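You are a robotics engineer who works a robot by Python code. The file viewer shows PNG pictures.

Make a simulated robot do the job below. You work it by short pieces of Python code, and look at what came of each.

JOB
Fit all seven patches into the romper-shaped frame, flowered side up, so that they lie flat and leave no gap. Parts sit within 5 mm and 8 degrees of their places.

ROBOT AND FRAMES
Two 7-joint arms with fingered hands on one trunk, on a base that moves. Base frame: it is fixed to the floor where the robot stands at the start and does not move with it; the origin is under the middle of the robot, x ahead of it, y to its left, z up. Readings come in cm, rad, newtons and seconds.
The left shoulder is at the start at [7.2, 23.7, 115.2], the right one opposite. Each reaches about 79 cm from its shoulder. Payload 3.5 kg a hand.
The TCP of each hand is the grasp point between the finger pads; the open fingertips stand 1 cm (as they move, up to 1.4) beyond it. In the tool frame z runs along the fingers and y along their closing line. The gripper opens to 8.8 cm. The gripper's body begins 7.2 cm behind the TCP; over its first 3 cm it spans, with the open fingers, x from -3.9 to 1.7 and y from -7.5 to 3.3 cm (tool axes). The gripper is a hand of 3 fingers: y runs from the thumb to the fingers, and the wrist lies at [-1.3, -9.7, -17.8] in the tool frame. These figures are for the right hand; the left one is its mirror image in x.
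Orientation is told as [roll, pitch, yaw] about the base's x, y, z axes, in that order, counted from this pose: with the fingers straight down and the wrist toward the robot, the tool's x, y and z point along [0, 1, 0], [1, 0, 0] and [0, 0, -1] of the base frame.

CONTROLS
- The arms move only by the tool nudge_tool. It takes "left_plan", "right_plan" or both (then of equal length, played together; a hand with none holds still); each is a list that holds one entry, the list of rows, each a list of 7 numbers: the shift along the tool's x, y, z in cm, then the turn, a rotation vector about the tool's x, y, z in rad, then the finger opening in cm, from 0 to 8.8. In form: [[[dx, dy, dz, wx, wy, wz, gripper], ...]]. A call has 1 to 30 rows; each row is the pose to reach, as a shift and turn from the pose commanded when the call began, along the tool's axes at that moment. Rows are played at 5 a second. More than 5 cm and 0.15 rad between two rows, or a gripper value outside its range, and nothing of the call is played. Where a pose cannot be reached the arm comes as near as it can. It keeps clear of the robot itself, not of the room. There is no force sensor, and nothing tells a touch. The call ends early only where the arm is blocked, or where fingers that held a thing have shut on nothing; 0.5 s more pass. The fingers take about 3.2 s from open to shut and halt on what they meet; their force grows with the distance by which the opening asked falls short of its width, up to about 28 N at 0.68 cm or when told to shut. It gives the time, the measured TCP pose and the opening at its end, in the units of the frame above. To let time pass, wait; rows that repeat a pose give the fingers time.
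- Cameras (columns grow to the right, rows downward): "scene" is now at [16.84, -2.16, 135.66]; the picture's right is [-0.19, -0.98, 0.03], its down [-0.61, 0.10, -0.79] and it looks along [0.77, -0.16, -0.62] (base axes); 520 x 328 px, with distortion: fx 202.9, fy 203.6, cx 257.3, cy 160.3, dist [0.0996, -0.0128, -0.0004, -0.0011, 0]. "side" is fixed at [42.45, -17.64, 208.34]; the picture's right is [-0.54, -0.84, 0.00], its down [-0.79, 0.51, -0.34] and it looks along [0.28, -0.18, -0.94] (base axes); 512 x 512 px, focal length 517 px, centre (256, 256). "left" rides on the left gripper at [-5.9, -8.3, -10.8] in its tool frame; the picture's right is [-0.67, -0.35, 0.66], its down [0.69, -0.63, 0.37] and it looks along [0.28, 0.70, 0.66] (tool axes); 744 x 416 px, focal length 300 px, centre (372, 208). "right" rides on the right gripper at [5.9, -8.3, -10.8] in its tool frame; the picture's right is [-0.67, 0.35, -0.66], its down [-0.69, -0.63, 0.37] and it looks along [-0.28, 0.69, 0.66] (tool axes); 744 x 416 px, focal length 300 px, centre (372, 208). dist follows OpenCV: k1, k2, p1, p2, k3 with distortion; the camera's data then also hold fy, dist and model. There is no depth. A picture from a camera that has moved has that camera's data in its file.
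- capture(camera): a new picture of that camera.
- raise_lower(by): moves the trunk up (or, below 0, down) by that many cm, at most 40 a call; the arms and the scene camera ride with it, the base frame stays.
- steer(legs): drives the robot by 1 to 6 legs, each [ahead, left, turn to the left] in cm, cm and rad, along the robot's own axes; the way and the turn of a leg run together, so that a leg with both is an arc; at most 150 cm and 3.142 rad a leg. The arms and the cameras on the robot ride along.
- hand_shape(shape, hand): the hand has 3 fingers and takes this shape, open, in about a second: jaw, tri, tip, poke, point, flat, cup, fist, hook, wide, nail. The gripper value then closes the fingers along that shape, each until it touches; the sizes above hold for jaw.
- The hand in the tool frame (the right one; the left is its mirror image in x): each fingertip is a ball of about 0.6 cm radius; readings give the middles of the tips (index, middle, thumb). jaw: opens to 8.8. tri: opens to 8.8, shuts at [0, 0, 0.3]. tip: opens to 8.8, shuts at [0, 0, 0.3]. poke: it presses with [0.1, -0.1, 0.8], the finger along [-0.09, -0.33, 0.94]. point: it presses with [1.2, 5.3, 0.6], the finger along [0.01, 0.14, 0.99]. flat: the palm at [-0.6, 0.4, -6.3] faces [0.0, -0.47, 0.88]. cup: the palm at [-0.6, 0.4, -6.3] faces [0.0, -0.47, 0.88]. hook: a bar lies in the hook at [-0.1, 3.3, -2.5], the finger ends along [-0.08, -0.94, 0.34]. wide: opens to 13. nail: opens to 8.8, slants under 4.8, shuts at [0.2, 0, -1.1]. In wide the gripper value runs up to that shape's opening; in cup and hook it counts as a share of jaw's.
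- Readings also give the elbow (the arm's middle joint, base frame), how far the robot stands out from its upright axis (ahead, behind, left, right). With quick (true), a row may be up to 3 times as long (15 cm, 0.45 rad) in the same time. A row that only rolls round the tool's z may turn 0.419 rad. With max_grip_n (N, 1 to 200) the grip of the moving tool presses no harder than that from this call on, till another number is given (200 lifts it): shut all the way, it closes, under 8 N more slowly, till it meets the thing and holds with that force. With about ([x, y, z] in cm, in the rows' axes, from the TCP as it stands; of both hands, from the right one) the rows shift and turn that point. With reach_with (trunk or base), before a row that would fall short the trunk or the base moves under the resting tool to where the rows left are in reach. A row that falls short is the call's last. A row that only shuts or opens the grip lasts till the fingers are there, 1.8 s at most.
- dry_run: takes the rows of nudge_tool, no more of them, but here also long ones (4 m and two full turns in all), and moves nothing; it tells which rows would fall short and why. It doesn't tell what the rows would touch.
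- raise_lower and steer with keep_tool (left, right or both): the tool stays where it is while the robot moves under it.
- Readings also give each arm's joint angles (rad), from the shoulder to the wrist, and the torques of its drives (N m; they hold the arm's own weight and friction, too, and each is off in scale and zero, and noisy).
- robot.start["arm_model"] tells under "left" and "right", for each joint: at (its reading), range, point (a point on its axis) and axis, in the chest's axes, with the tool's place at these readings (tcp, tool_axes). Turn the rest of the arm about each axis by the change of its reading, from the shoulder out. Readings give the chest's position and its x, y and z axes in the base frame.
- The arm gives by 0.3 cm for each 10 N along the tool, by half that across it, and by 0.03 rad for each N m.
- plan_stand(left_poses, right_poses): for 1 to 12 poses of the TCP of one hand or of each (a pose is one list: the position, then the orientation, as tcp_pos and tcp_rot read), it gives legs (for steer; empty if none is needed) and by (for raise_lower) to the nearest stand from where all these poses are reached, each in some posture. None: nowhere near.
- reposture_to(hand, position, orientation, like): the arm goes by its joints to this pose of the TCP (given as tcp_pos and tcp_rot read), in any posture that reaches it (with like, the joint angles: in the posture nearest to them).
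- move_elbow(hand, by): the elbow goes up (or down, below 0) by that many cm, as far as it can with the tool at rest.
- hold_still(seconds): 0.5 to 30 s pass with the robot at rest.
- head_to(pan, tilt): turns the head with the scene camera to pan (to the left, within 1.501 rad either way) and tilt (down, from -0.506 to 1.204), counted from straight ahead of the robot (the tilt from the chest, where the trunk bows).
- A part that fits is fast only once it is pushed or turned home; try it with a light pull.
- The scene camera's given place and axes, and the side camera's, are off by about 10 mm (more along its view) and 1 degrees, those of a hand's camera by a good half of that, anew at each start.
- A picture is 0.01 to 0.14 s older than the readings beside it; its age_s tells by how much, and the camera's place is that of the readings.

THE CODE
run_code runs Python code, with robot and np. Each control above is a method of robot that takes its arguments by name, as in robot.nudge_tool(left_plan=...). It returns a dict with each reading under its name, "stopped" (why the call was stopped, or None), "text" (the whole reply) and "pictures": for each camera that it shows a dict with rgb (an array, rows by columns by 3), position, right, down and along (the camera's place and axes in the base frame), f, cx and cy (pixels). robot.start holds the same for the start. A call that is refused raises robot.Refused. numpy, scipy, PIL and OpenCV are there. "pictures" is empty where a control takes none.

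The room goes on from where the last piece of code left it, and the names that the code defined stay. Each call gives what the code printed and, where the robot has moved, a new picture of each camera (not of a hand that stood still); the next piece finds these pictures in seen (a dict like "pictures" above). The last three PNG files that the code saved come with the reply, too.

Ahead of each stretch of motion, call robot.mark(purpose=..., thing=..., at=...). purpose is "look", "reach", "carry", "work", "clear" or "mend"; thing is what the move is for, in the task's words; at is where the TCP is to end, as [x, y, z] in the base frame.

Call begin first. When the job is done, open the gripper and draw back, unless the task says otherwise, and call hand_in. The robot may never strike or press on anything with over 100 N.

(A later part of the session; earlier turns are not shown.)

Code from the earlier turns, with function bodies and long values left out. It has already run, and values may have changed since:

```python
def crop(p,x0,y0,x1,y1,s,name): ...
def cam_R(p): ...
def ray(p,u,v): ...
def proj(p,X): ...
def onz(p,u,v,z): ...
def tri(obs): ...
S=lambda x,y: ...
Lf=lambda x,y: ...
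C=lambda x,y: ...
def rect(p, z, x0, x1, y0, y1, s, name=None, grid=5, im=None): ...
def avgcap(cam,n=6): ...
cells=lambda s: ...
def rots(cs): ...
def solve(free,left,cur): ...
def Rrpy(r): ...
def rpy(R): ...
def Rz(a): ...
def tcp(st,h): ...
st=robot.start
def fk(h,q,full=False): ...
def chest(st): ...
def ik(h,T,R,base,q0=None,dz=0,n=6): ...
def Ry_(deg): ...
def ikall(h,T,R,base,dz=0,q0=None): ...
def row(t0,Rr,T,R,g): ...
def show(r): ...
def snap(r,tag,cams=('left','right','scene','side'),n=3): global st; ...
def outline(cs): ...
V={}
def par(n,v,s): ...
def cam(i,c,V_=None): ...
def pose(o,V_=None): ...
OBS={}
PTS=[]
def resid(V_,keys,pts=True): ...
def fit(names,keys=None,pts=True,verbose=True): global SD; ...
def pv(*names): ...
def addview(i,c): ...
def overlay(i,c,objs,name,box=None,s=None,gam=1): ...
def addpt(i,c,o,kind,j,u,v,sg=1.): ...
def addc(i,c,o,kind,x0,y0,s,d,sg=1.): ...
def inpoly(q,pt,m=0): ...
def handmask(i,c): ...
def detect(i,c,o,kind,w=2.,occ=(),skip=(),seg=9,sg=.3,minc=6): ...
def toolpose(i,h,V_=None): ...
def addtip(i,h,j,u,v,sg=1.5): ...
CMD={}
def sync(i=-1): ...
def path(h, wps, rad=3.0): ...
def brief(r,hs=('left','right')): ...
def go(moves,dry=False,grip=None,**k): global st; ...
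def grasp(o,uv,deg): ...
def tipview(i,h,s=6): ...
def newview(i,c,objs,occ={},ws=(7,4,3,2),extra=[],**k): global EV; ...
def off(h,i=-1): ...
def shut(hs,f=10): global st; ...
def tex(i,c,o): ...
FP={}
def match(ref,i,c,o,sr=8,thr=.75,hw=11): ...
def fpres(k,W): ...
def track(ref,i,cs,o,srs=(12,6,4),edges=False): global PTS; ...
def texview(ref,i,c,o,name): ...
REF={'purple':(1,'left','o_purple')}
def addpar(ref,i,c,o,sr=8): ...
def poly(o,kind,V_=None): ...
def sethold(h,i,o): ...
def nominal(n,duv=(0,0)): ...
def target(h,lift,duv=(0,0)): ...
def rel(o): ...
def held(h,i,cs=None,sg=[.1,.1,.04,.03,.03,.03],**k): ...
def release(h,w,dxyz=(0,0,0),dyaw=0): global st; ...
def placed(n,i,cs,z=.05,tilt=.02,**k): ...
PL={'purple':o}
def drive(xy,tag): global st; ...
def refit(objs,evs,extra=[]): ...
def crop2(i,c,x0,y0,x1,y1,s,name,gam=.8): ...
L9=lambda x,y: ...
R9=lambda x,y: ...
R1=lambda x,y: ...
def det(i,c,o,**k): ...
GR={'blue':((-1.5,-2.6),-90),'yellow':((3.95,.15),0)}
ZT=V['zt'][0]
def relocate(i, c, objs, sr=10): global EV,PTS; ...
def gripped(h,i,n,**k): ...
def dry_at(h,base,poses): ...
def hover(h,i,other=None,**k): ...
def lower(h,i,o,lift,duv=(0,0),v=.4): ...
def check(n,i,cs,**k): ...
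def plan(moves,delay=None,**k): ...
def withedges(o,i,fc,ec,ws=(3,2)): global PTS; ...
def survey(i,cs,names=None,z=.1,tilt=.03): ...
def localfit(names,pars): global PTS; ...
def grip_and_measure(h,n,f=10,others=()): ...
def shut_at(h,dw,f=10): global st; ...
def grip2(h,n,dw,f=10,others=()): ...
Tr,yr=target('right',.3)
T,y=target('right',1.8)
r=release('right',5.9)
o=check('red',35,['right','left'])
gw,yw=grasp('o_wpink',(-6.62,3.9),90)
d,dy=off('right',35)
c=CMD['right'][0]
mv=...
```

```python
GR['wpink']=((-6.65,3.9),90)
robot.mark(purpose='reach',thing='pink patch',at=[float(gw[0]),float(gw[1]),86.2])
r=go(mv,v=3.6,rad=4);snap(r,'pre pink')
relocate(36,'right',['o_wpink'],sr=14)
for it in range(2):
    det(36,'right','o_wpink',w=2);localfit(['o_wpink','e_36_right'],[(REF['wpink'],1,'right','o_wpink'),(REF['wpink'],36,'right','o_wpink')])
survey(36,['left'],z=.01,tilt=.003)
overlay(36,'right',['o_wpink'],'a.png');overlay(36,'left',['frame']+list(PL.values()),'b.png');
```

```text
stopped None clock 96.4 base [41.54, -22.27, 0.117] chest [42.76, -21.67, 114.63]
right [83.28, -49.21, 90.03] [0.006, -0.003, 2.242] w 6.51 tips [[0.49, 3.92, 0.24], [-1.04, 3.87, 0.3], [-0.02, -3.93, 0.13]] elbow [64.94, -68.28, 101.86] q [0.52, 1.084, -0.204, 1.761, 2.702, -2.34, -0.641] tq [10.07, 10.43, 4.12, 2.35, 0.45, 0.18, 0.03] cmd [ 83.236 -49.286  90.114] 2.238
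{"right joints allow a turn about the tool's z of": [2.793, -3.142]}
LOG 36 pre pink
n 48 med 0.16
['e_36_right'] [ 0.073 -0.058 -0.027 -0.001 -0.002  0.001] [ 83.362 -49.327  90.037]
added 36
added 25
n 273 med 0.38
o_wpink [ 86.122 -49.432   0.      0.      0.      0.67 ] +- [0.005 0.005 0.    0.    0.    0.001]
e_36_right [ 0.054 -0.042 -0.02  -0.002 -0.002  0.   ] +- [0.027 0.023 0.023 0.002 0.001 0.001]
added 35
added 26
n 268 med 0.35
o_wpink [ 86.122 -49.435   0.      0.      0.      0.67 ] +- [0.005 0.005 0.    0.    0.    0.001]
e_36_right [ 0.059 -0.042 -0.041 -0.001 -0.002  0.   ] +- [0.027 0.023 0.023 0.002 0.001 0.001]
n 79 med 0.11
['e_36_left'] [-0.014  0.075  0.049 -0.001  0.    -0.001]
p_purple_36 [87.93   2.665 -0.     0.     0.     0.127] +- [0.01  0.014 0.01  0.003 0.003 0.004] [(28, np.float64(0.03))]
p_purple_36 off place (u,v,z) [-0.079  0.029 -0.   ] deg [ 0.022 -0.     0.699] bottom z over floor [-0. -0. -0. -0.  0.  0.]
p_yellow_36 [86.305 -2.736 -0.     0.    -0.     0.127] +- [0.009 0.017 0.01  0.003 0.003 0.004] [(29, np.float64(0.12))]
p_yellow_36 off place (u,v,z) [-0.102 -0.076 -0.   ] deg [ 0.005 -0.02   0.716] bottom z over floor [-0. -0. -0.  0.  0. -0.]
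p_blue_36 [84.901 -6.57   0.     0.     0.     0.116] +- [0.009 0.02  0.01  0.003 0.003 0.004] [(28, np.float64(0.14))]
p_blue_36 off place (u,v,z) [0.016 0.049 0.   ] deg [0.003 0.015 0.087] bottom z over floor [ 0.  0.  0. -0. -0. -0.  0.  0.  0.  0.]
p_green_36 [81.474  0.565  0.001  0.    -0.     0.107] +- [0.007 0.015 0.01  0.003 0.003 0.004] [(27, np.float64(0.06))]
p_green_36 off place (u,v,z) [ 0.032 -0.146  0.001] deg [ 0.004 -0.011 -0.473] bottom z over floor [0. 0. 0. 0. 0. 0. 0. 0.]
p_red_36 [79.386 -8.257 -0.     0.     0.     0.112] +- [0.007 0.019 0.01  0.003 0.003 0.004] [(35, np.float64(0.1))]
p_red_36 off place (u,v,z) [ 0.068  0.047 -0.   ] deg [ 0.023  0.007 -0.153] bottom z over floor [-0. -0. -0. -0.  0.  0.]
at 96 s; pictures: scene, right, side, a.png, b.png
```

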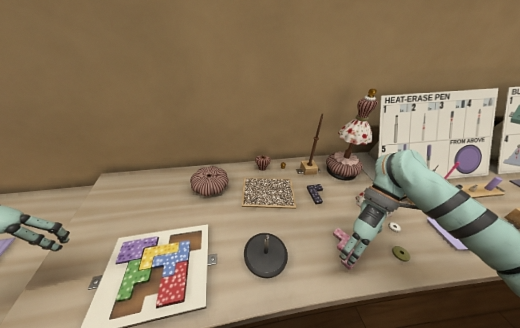

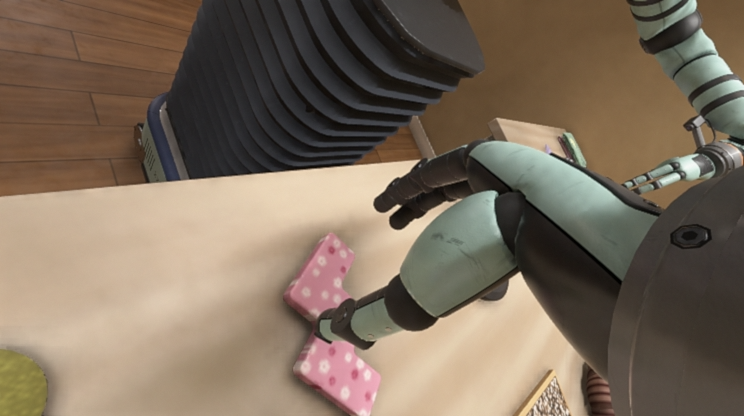

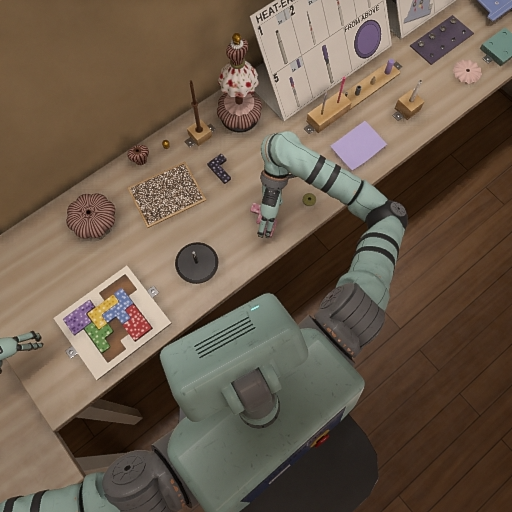

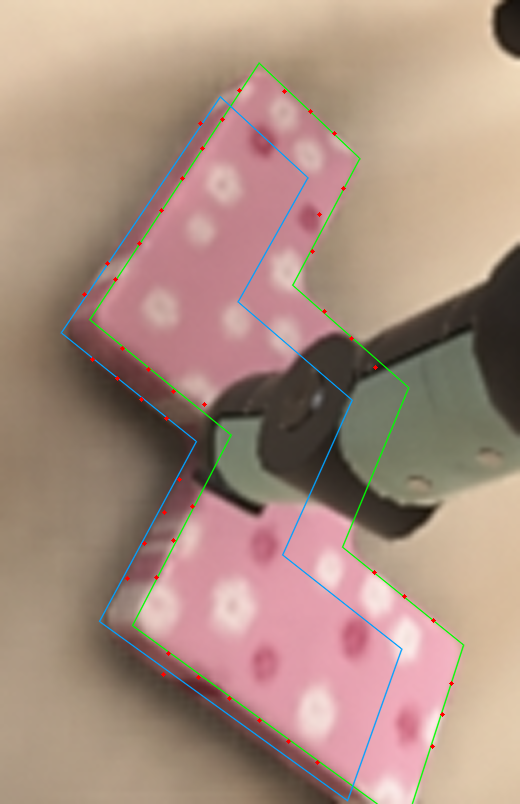

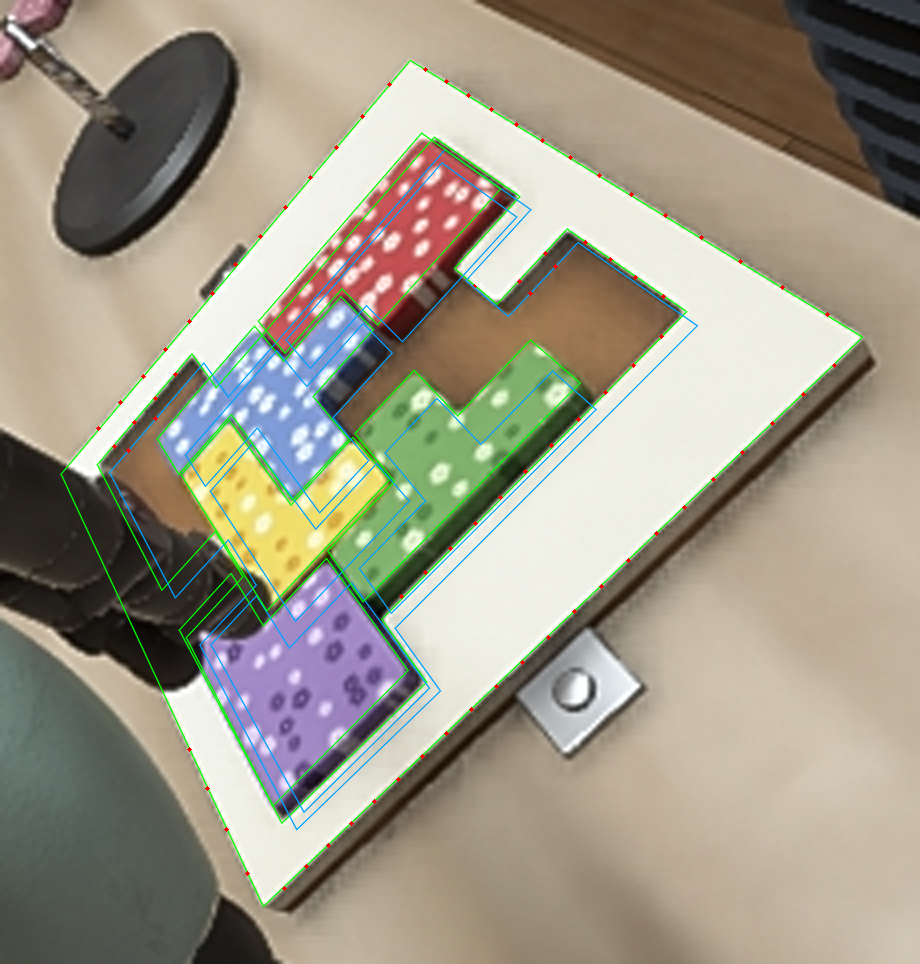

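```python
gw,yw=grasp('o_wpink',*GR['wpink']);d,dy=off('right',36);T=np.r_[gw,ZT+1.23];print(T,yw,d,dy)
r=go({'right':[(T+d+[0,0,2.2],yw+dy,None),(T+d,None,None)]},v=1.2,rad=1);snap(r,'at pink',('right',))
relocate(37,'right',['o_wpink']);err=T-toolpose(37,'right')[0];print(err)
overlay(37,'right',['o_wpink'],'a.png',gam=.8,box=(230,150,480,416));
```

```text
[ 83.247 -49.392  86.181] 2.240624197769441 [-0.118  0.023  0.089] -0.004612595192551083
stopped None clock 97.7 base [41.54, -22.27, 0.117] chest [42.76, -21.67, 114.63]
right [83.27, -49.3, 86.28] [0.006, -0.003, 2.242] w 6.51 tips [[0.49, 3.92, 0.24], [-1.04, 3.87, 0.3], [-0.02, -3.93, 0.13]] elbow [63.95, -67.6, 99.58] q [0.466, 1.009, -0.197, 1.723, 2.597, -2.337, -0.709] tq [8.86, 9.93, 4.33, 2.65, 0.29, 0.12, 0.01] cmd [ 83.129 -49.369  86.27 ] 2.236
{"right joints allow a turn about the tool's z of": [3.665, -2.967]}
LOG 37 at pink
n 34 med 0.28
['e_37_right'] [ 0.029 -0.052 -0.017 -0.001 -0.001 -0.   ] [ 83.281 -49.498  86.225]
[-0.034  0.106 -0.044]
at 98 s; pictures: scene, right, side, a.png
```

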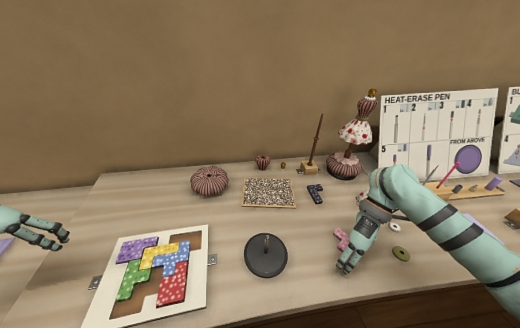

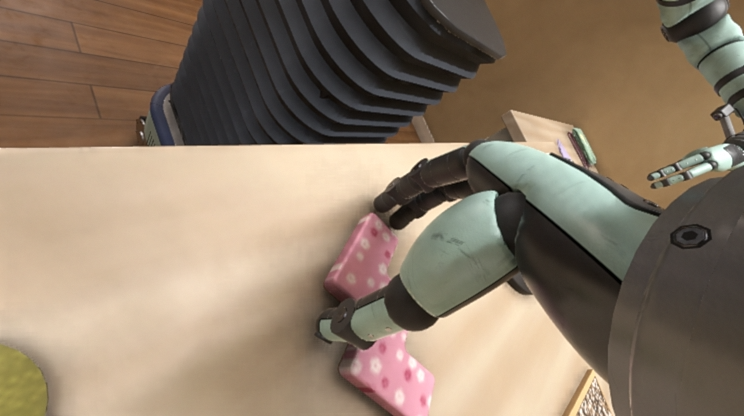

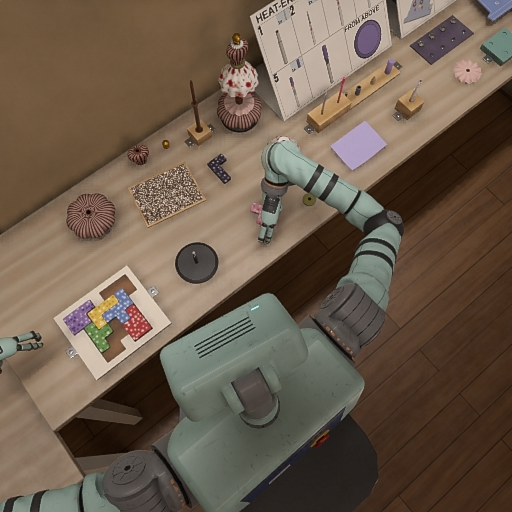

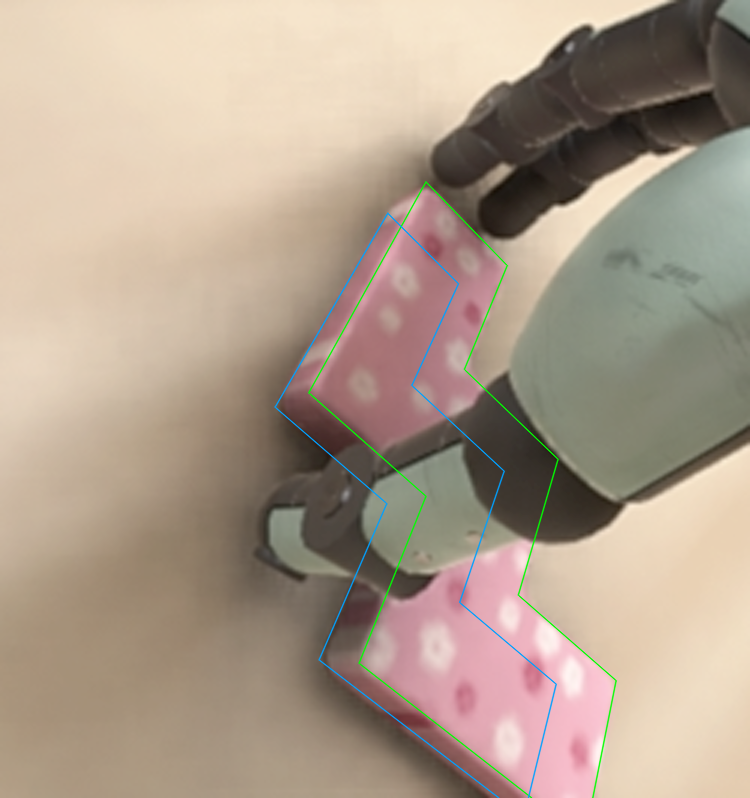

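```python
o=grip_and_measure('right','wpink')
assert 4.2<st['right_width']<5 and abs(V[o][3])+abs(V[o][4])<.07 and abs(V[o][5]-V['o_wpink'][5])<.08
T,y=target('right',1.85,(0,-.05));d,dy=off('right',38);c=CMD['right'][0]
robot.mark(purpose='carry',thing='pink patch',at=[float(v) for v in target('right',.3)[0]])
r=go({'right':[(c+[0,0,5],None,None),([79,-36,98],1.95,None),(T+d+[0,-4,8],y+dy,None),(T+d+[0,0,2],y+dy,None),(T+d,None,None)]},v=3.2,rad=4);snap(r,'hover pink')
o=hover('right',39,'left')
overlay(39,'right',['frame',o],'a.png',box=(140,90,480,416),s=3,gam=.9);overlay(39,'left',['frame',o],'b.png');
```

```text
stopped None clock 99.2 base [41.54, -22.27, 0.117] chest [42.75, -21.67, 114.63]
right [83.27, -49.3, 86.32] [0.006, -0.003, 2.242] w 4.54 tips [[0.5, 2.89, 0.45], [-0.94, 2.85, 0.31], [-0.01, -3.0, 0.3]] elbow [63.95, -67.6, 99.58] q [0.466, 1.009, -0.197, 1.724, 2.597, -2.337, -0.709] tq [9.89, 9.9, 4.15, 2.45, 0.37, 0.05, 0.01] cmd [ 83.129 -49.369  86.27 ] 2.236
{"right joints allow a turn about the tool's z of": [3.665, -2.967]}
LOG 38 grip wpink
o_wpink_38 [ 86.187 -49.514  -0.049   0.005   0.      0.666] +- [0.006 0.014 0.014 0.006 0.004 0.003] [(20, np.float64(0.35))]
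was [ 86.122 -49.435   0.      0.      0.      0.67 ]
in hand [-2.265 -1.809  0.098] [ 0.002 -0.009 -1.576]
stopped None clock 105.1 base [41.54, -22.27, 0.117] chest [42.89, -21.35, 114.69]
right [75.75, -0.44, 88.55] [0.005, 0.005, 1.685] w 4.48 tips [[0.53, 2.79, 0.3], [-0.94, 2.85, 0.31], [-0.01, -3.0, 0.3]] elbow [75.84, -37.69, 98.73] q [1.14, 0.133, -0.963, 1.632, 1.459, -1.499, 0.332] tq [12.82, 0.11, 4.21, 3.25, 0.11, 0.15, 0.02] cmd [75.988 -0.496 88.663] 1.685
{"right joints allow a turn about the tool's z of": [1.396, -1.396]}
LOG 39 hover pink
n 66 med 0.27
['e_39_right'] [ 0.088 -0.033 -0.041  0.004 -0.    -0.001]
n 61 med 0.23
['e_39_left'] [ 0.175  0.104  0.101 -0.     0.004 -0.004]
h_wpink_39 off place (u,v,z) [-0.302  0.079  1.813] deg [ 0.043 -0.261 -0.431] bottom z over floor [1.8  1.81 1.81 1.83 1.83 1.82 1.82 1.81 1.81 1.8 ]
h_wpink_39 [78.24  -2.113 88.522 -0.01  -0.004  0.109] +- [0.005 0.006 0.007 0.004 0.004 0.002] [(22, np.float64(0.44)), (21, np.float64(0.27))]
h_wpink_39 off place (u,v,z) [-0.366  0.037  1.859] deg [-0.596 -0.185 -0.366] bottom z over floor [1.85 1.86 1.89 1.91 1.88 1.88 1.85 1.84 1.81 1.81]
at 105 s; pictures: scene, right, side, a.png, b.png
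```

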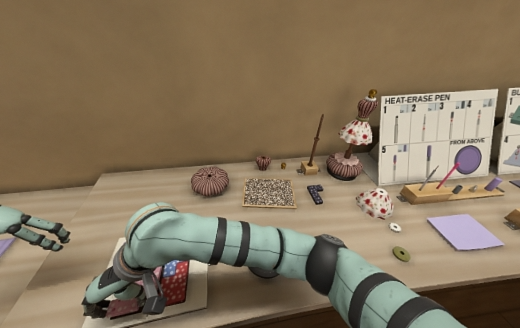

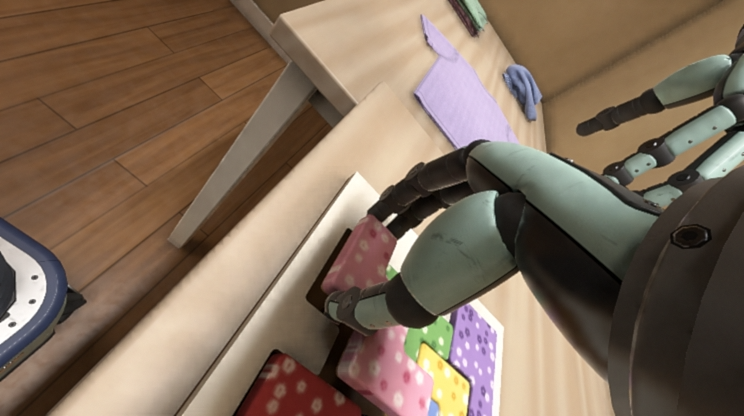

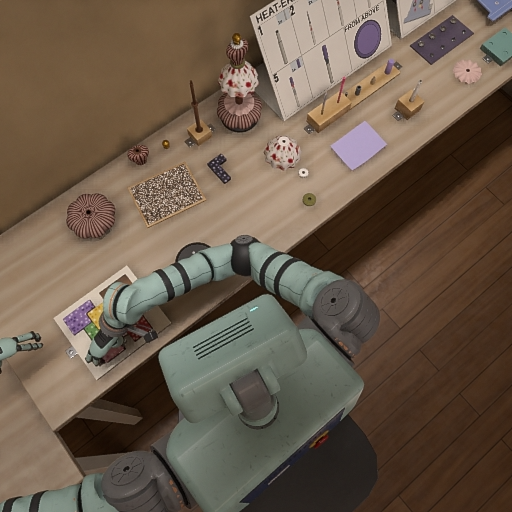

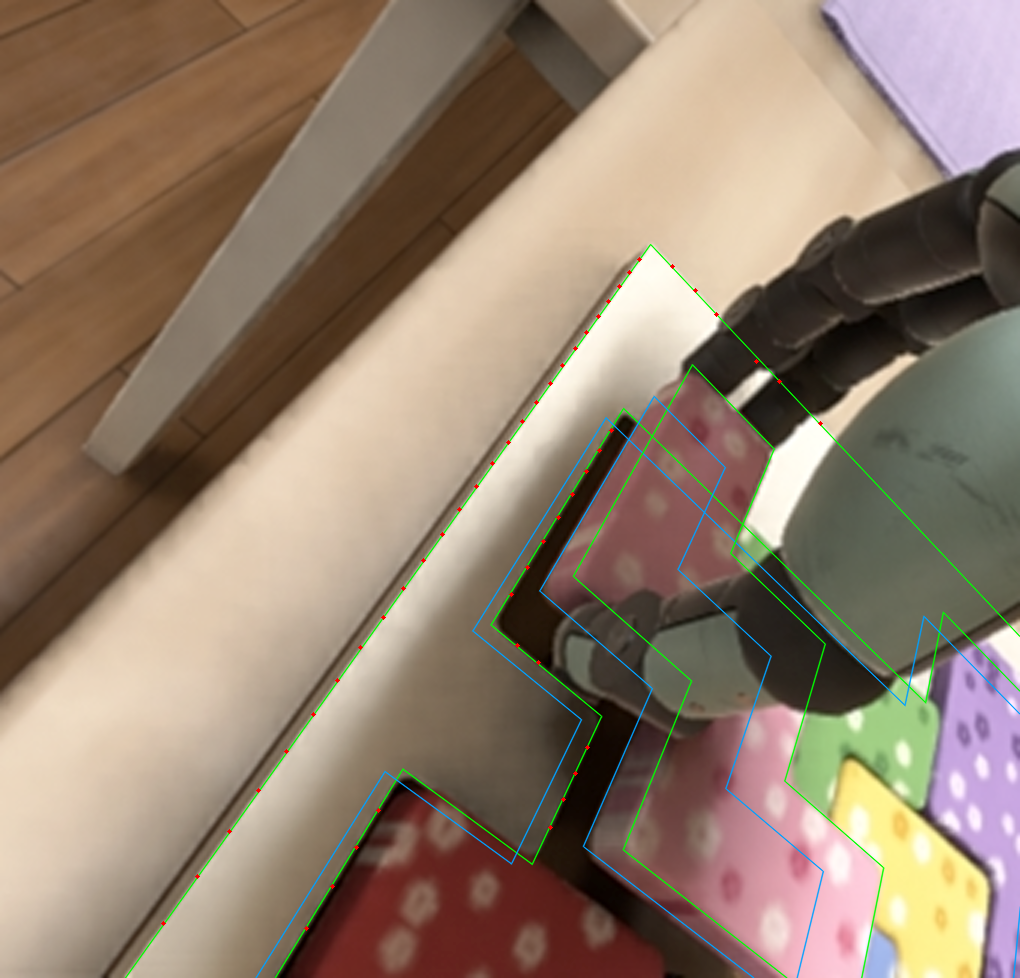

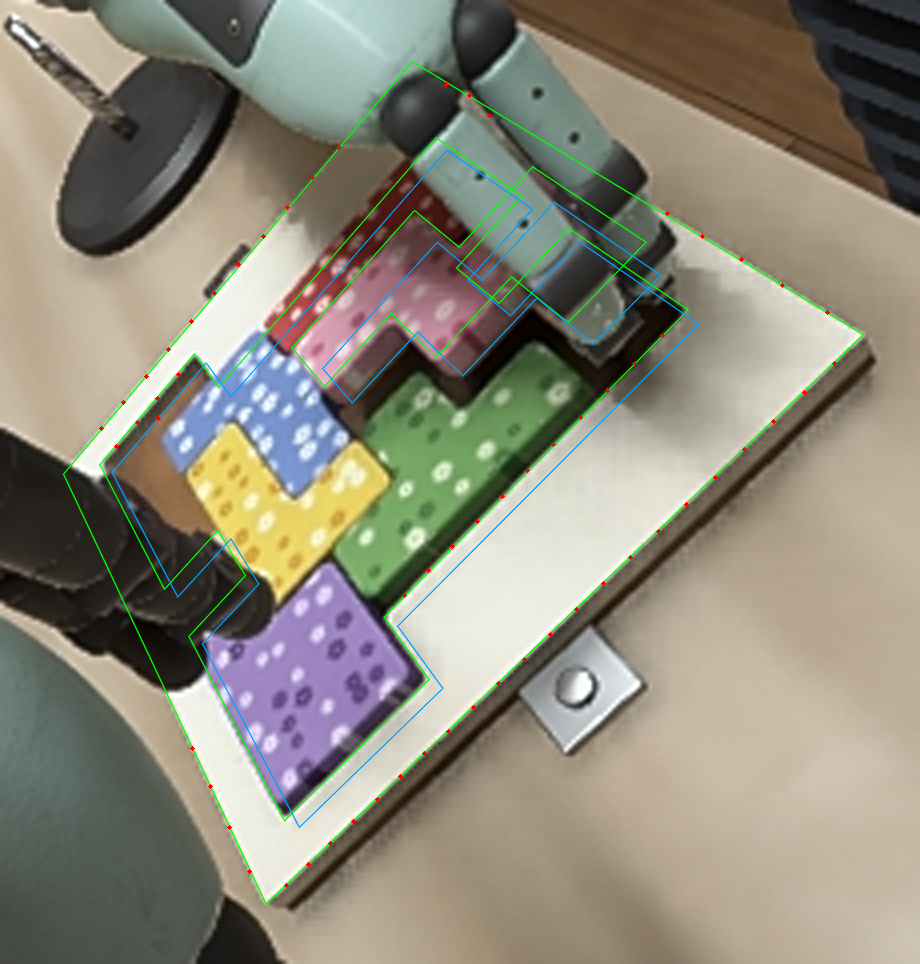

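```python
def reloc2(i,c,names):
    global PTS
    e=addview(i,c);old=PTS
    try:
        PTS=[]
        for n in names:
            match(REF[n],i,c,PL[n],6,thr=.85)
            if len(FP[i,c,PL[n]])>3:PTS.append(lambda W,k=(i,c,PL[n]):fpres(k,W))
        fit(e,[k for k in OBS if k[:3]==(i,c,'frame')]);print(e,V[e[0]],[np.median(np.abs(f(V))).round(2) for f in PTS])
    finally:PTS=old
reloc2(39,'left',['purple','yellow','green','blue']);reloc2(39,'right',['purple','yellow','green','red'])
o=held('right',39,cs=['right','left']);dd,ee=rel(o)
assert np.abs(dd[:2]-[-.366,.037]).max()<.08
r=lower('right',39,o,.36,(.03,-.04));snap(r,'in pink',('left','right'))
o=hover('right',40,'left');reloc2(40,'left',['purple','yellow']);reloc2(40,'right',['purple','yellow']);o=held('right',40,cs=['right','left'])
overlay(40,'right',['frame',o],'a.png',box=(140,90,480,416),s=3,gam=.9);overlay(40,'left',['frame',o],'b.png');
```

```text
n 273 med 0.11
['e_39_left'] [ 0.038  0.074  0.076 -0.     0.001 -0.001] [np.float64(0.07), np.float64(0.14), np.float64(0.08), np.float64(0.14)]
n 158 med 0.24
['e_39_right'] [ 0.083 -0.02  -0.019  0.002 -0.    -0.002] [np.float64(0.15), np.float64(0.23), np.float64(0.19), np.float64(0.24)]
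h_wpink_39 off place (u,v,z) [-0.305  0.074  1.824] deg [-0.035 -0.247 -0.453] bottom z over floor [1.81 1.82 1.82 1.84 1.84 1.83 1.83 1.82 1.82 1.81]
h_wpink_39 [78.244 -2.112 88.521 -0.009 -0.004  0.11 ] +- [0.005 0.006 0.007 0.004 0.004 0.002] [(22, np.float64(0.41)), (21, np.float64(0.3))]
h_wpink_39 off place (u,v,z) [-0.362  0.038  1.859] deg [-0.547 -0.199 -0.31 ] bottom z over floor [1.85 1.86 1.89 1.9  1.88 1.87 1.85 1.84 1.82 1.81]
h_wpink_39 off place (u,v,z) [-0.362  0.038  1.859] deg [-0.547 -0.199 -0.31 ] bottom z over floor [1.85 1.86 1.89 1.9  1.88 1.87 1.85 1.84 1.82 1.81]
in hand [-2.208 -1.845  0.064] [-0.007 -0.008 -1.574]
step [ 0.389 -0.046 -1.504] 0.005412351485732714
stopped None clock 106.7 base [41.54, -22.27, 0.117] chest [42.87, -21.37, 114.7]
right [76.23, -0.45, 87.13] [0.006, 0.003, 1.694] w 4.47 tips [[0.53, 2.79, 0.3], [-1.1, 2.81, 0.33], [-0.01, -3.0, 0.3]] elbow [75.55, -37.74, 98.07] q [1.115, 0.131, -0.97, 1.6, 1.445, -1.47, 0.274] tq [11.77, -0.77, 2.85, 3.28, 0.11, 0.04, 0.02] cmd [76.377 -0.542 87.159] 1.691
{"right joints allow a turn about the tool's z of": [1.396, -1.396]}
LOG 40 in pink
n 62 med 0.33
['e_40_right'] [ 0.048 -0.056 -0.116  0.002 -0.001 -0.001]
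n 55 med 0.15
['e_40_left'] [ 0.039  0.075  0.077 -0.     0.    -0.001]
h_wpink_40 off place (u,v,z) [ 0.086 -0.042  0.381] deg [-0.472 -0.203  0.252] bottom z over floor [0.37 0.38 0.4  0.42 0.4  0.4  0.37 0.36 0.34 0.34]
h_wpink_40 [78.708 -2.196 87.076 -0.012 -0.009  0.117] +- [0.005 0.006 0.007 0.004 0.004 0.002] [(21, np.float64(0.35)), (22, np.float64(0.33))]
h_wpink_40 off place (u,v,z) [ 0.09  -0.099  0.414] deg [-0.743 -0.449  0.112] bottom z over floor [0.4  0.42 0.45 0.49 0.46 0.44 0.41 0.39 0.35 0.34]
n 167 med 0.1
['e_40_left'] [ 0.009  0.068  0.068 -0.    -0.    -0.001] [np.float64(0.08), np.float64(0.11)]
n 148 med 0.3
['e_40_right'] [ 0.057 -0.082 -0.096  0.002 -0.    -0.001] [np.float64(0.14), np.float64(0.45)]
h_wpink_40 off place (u,v,z) [ 0.082 -0.068  0.394] deg [-0.462 -0.148  0.247] bottom z over floor [0.39 0.4  0.42 0.43 0.41 0.41 0.38 0.38 0.36 0.35]
h_wpink_40 [78.716 -2.213 87.075 -0.01  -0.009  0.118] +- [0.005 0.006 0.007 0.004 0.004 0.002] [(21, np.float64(0.27)), (22, np.float64(0.3))]
h_wpink_40 off place (u,v,z) [ 0.095 -0.117  0.413] deg [-0.611 -0.434  0.169] bottom z over floor [0.39 0.41 0.44 0.48 0.46 0.44 0.41 0.39 0.36 0.34]
at 107 s; pictures: scene, right, side, a.png, b.png
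```

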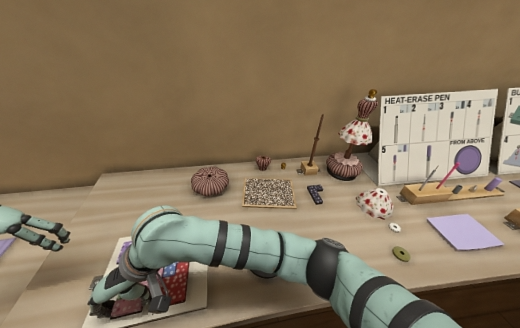

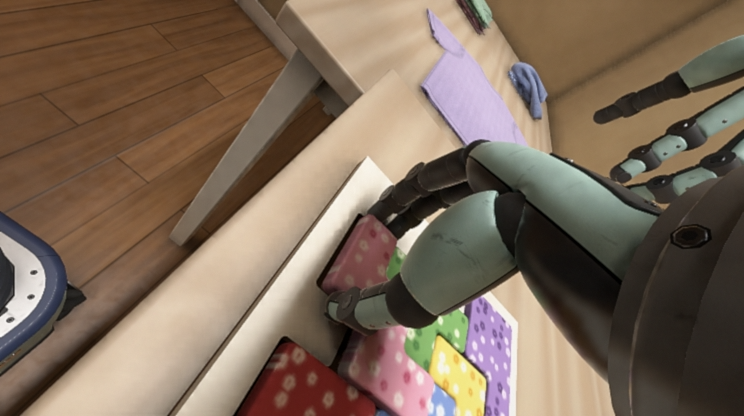

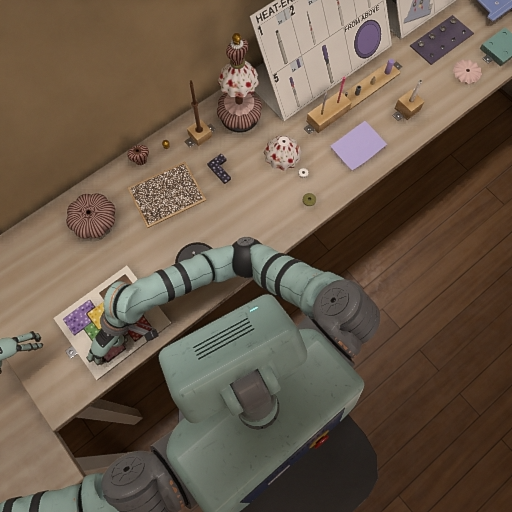

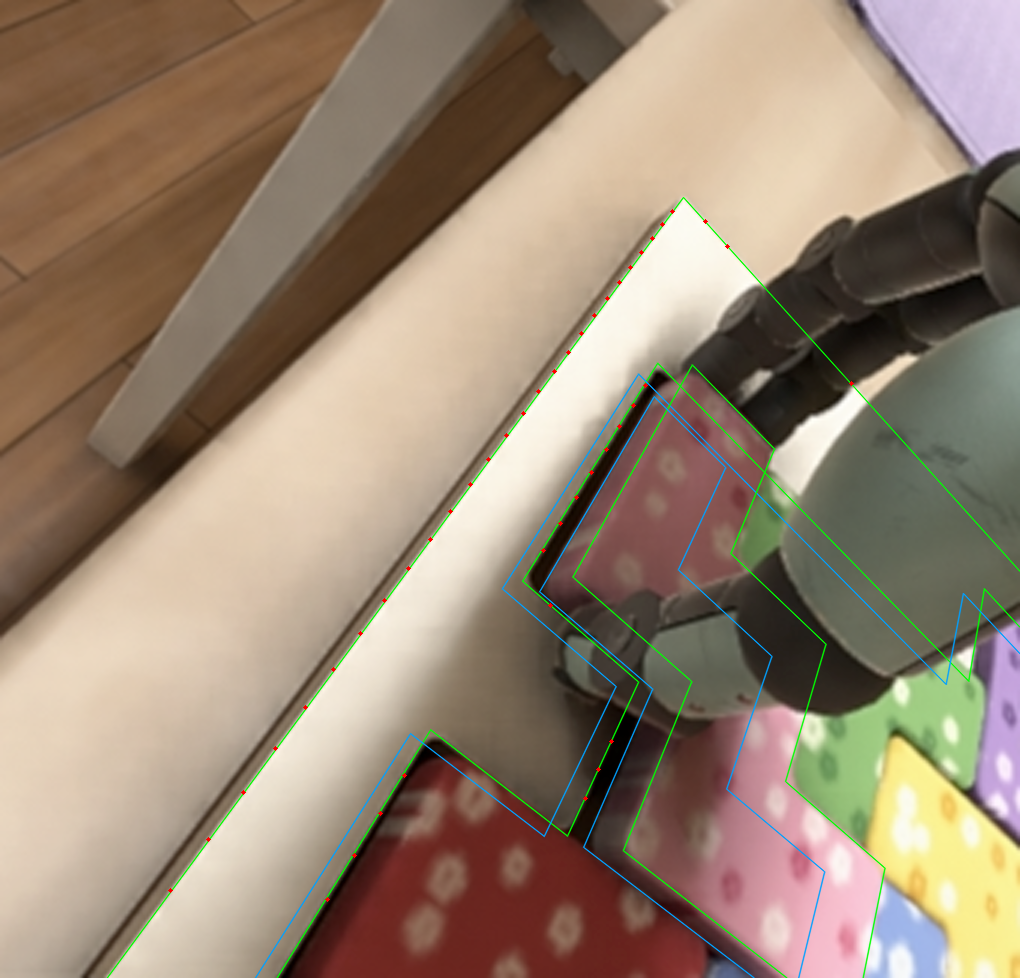

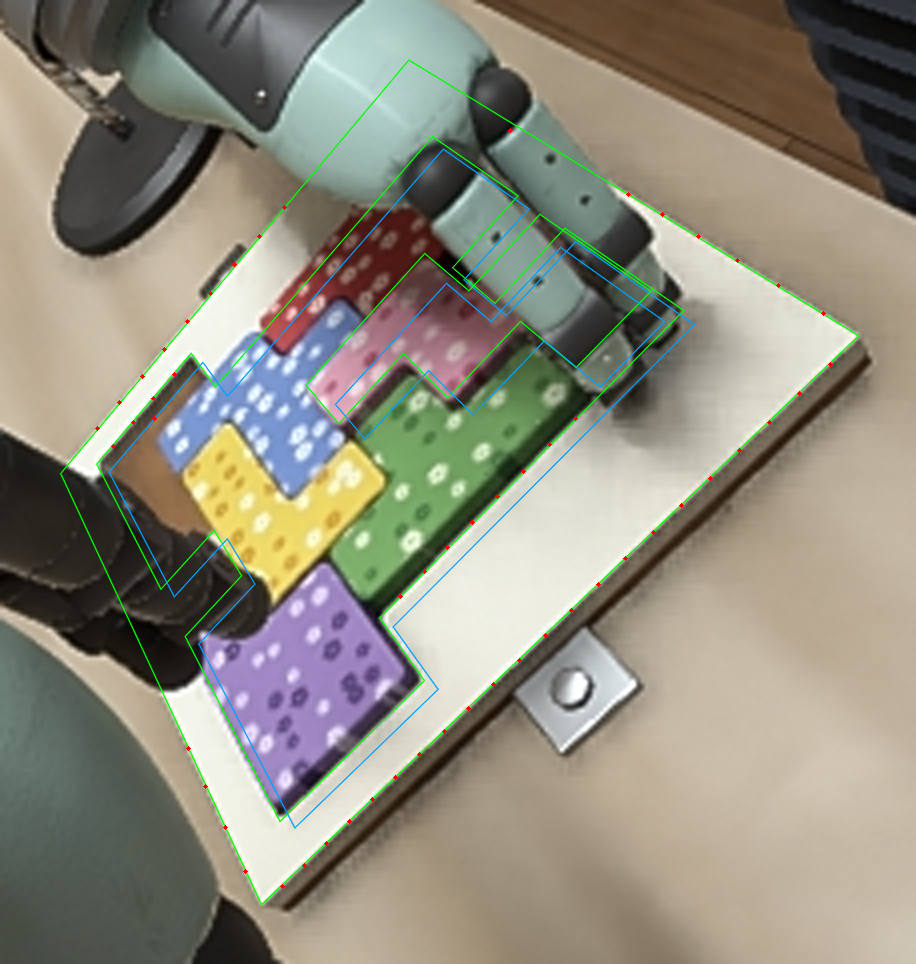

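```python
r=release('right',5.6,(-.04,.05,-.06));snap(r,'released pink',('left','right'))
o=check('wpink',41,['right','left'])
overlay(41,'left',['frame',o],'b.png')
print('rod',tri([(cam(0,'side'),191.5,81),(cam(33,'scene'),329,112)]))
crop2(33,'scene',290,80,400,215,7,'a.png');
```

```text
stopped None clock 108.6 base [41.54, -22.27, 0.117] chest [42.85, -21.39, 114.7]
right [76.19, -0.45, 87.08] [0.006, 0.001, 1.694] w 5.74 tips [[0.46, 3.49, 0.29], [-0.96, 3.48, 0.26], [-0.04, -3.62, 0.3]] elbow [75.3, -37.77, 98.53] q [1.114, 0.127, -0.97, 1.597, 1.442, -1.466, 0.271] tq [11.79, 0.0, 3.05, 2.49, -0.15, -0.08, -0.04] cmd [76.331 -0.497 87.099] 1.691
{"right joints allow a turn about the tool's z of": [1.396, -1.396]}
LOG 41 released pink
n 62 med 0.22
['e_41_right'] [ 0.025  0.03  -0.06   0.001 -0.    -0.   ]
n 57 med 0.15
['e_41_left'] [ 0.076  0.084  0.076 -0.     0.001 -0.002]
p_wpink_41 [78.676 -2.184  0.    -0.     0.003  0.12 ] +- [0.005 0.006 0.007 0.004 0.004 0.002] [(23, np.float64(0.29)), (20, np.float64(0.25))]
p_wpink_41 off place (u,v,z) [ 0.059 -0.084  0.   ] deg [0.009 0.179 0.286] bottom z over floor [ 0.01  0.    0.   -0.01 -0.01 -0.   -0.    0.    0.    0.01]
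rod (array([115.453, -48.296, 110.004]), [np.float64(0.673221692579981), np.float64(0.6732216925799772)])
at 109 s; pictures: scene, right, side, b.png, a.png
```

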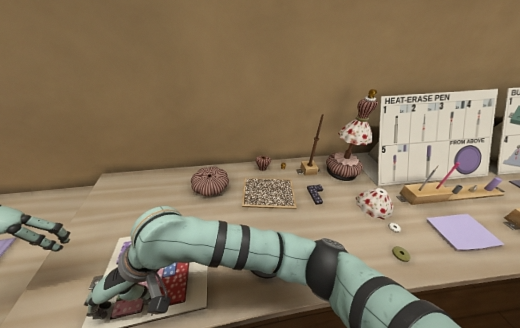

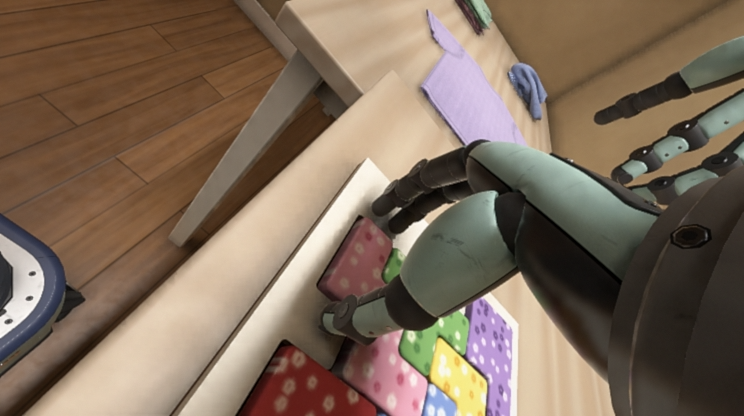

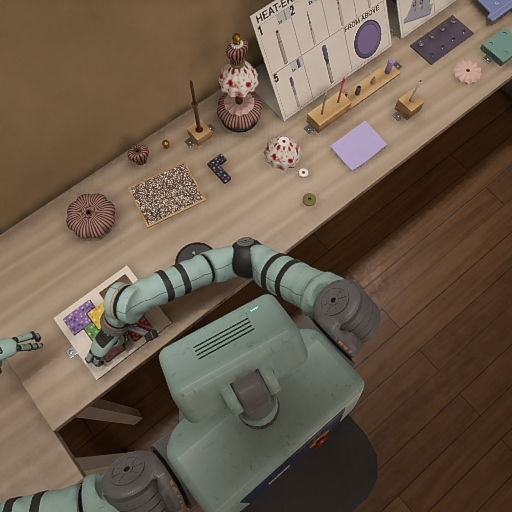

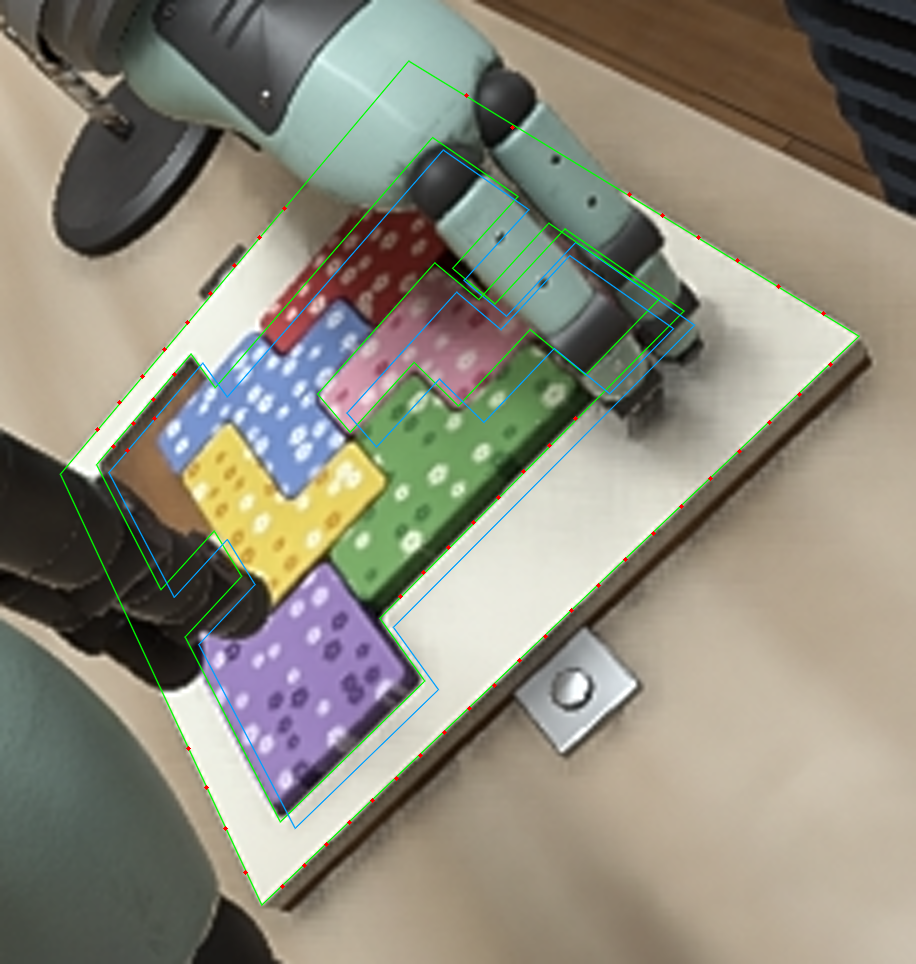

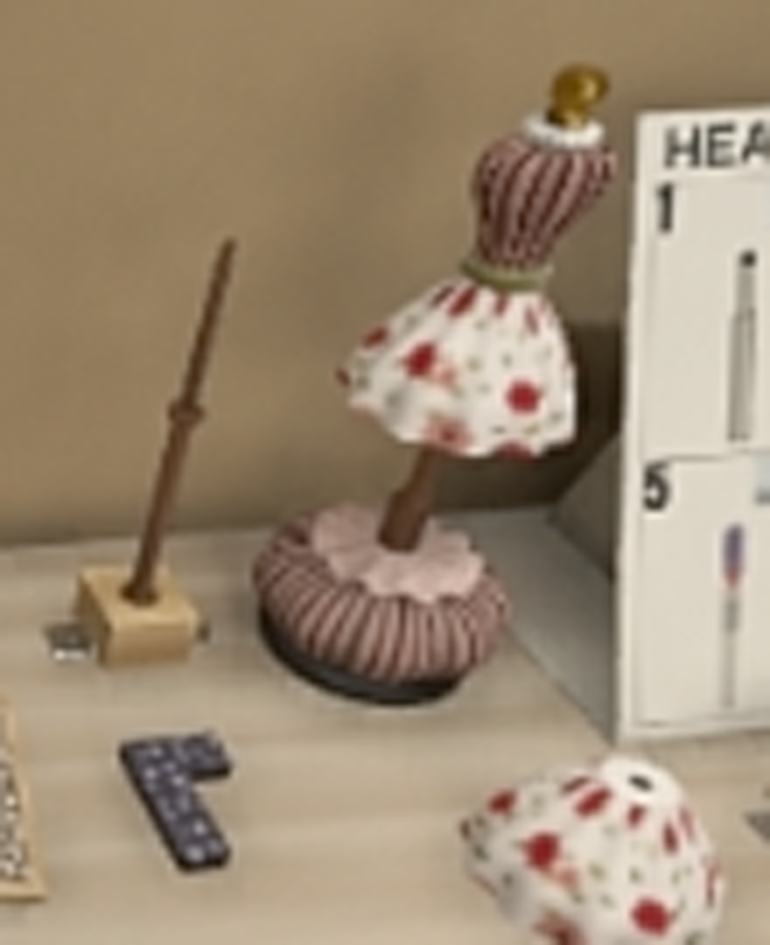

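```python
sync(41);c=CMD['right'][0];gn,yn=grasp('o_navy',*GR['navy'])
mv={'right':[(c+[0,0,4.5],None,None),([76,-18,98],1.5,7.2),([73,-46,102],1.1,8.8)],'left':[([98,-17,98],yn,8.8)]}
robot.mark(purpose='clear',thing='pink patch',at=[73,-46,102])
r=go(mv,v=3.6,rad=4,delay={'left':4});snap(r,'clear pink')
assert r['left_elbow'][2]>97 and r['right_elbow'][2]>93
robot.mark(purpose='reach',thing='navy patch',at=[float(gn[0]),float(gn[1]),86.2])
r=drive((44.8,-51),'mid')
newview(43,'left',['o_navy'],ws=(5,3,2))
overlay(43,'left',['o_navy'],'a.png',gam=.7);
```

```text
20 rows: right hand would fall short: row 13, 14, 15, 16, 17, 18, 19, 20 (row 13: joint 4 at its end (1 is at the shoulder); short by 3.3 cm and 0.052 rad; another posture of the arm reaches the last pose; with reach_with the robot looks for a place from which the rows are in reach)
left fingertips at the last pose, as now bent (base frame): [[102.7, -16.7, 97.6], [102.9, -15.3, 97.5], [93.1, -17.5, 97.7]]
right fingertips at the last pose, as now bent (base frame): [[74.1, -42.6, 101.7], [75.4, -43.3, 101.7], [71.3, -49.1, 101.7]]
Traceback (most recent call last):
  File "code65", line 5, in <module>
    r=go(mv,v=3.6,rad=4,delay={'left':4});snap(r,'clear pink')
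  File "code16", line 50, in go
    if not dry:raise RuntimeError('not in reach')
               ^^^^^^^^^^^^^^^^^^^^^^^^^^^^^^^^^^
RuntimeError: not in reach
at 109 s; pictures: scene, side
```

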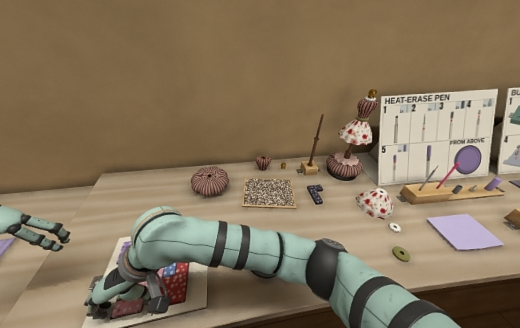

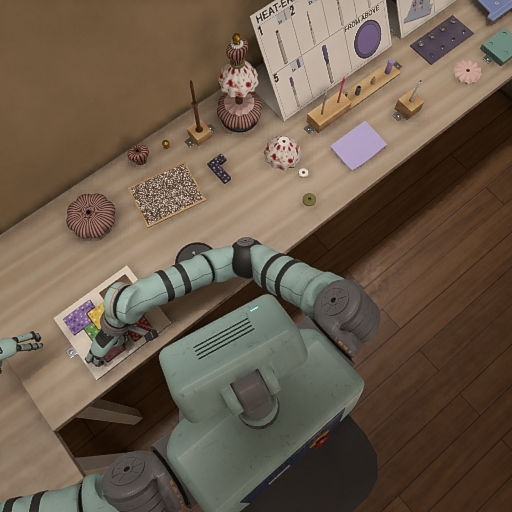

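```python
mv={'right':[(c+[0,0,4.5],None,None),([76.5,-18,98],None,7.2),([78,-46,101],None,8.8)],'left':[([98,-17,98],yn,8.8)]}
robot.mark(purpose='clear',thing='pink patch',at=[78,-46,101])
r=go(mv,v=3.6,rad=4,delay={'left':4});snap(r,'clear pink')
assert r['left_elbow'][2]>97 and r['right_elbow'][2]>93
robot.mark(purpose='reach',thing='navy patch',at=[float(gn[0]),float(gn[1]),86.2])
r=drive((44.8,-51),'mid')
newview(43,'left',['o_navy'],ws=(5,3,2))
overlay(43,'left',['o_navy'],'a.png',gam=.7);
```

```text
stopped None clock 113.6 base [41.54, -22.27, 0.117] chest [42.74, -21.7, 114.8]
right [77.98, -45.95, 101.01] [0.006, 0.004, 1.694] w 8.36 tips [[0.5, 4.92, 0.25], [-0.94, 4.83, 0.29], [-0.02, -4.99, 0.07]] elbow [59.64, -73.43, 111.03] q [0.309, 1.438, 0.094, 2.178, 2.604, -1.705, -0.311] tq [6.71, 10.03, 4.56, -0.17, 0.36, 0.13, -0.01] cmd [ 78. -46. 101.] 1.694
left [98.23, -16.77, 97.67] [0.001, 0.0, 0.131] w 8.22 tips [[-0.4, 4.62, 0.23], [0.9, 5.0, 0.31], [0.03, -5.05, 0.05]] elbow [75.09, 9.27, 115.85] q [1.641, 0.532, -1.267, 1.534, 1.456, -1.717, 1.915] tq [16.28, 3.33, 5.85, -1.78, -0.28, -0.12, 0.14] cmd [ 98. -17.  98.] 0.127
{"left joints allow a turn about the tool's z of": [2.094, -1.222], "right joints allow a turn about the tool's z of": [1.047, -0.349]}
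LOG 42 clear pink
leg [ -0.116 -28.914]
stopped None clock 116.3 base [44.55, -51.29, 0.121] chest [46.27, -51.34, 114.7]
left [101.61, -46.31, 97.73] [0.001, 0.0, 0.129] w 8.22 tips [[-0.4, 4.62, 0.23], [0.9, 5.0, 0.31], [0.03, -5.05, 0.05]] elbow [78.8, -20.46, 115.84] q [1.641, 0.534, -1.267, 1.534, 1.456, -1.717, 1.915] tq [16.14, 3.74, 5.75, -1.4, -0.31, -0.08, 0.15] cmd [100.988 -45.794  98.   ] 0.131
right [81.49, -75.57, 100.99] [0.006, 0.003, 1.691] w 8.36 tips [[0.5, 4.92, 0.25], [-0.94, 4.83, 0.29], [-0.02, -4.99, 0.07]] elbow [63.1, -103.12, 111.17] q [0.311, 1.438, 0.094, 2.178, 2.604, -1.705, -0.311] tq [7.19, 10.7, 4.27, 0.35, 0.31, 0.15, 0.05] cmd [ 81.105 -74.874 101.   ] 1.698
LOG 43 mid
n 30 med 0.39
['e_43_left'] [ 0.083 -0.099  0.039 -0.003  0.001  0.003]
at 116 s; pictures: scene, right, left, side, a.png
```

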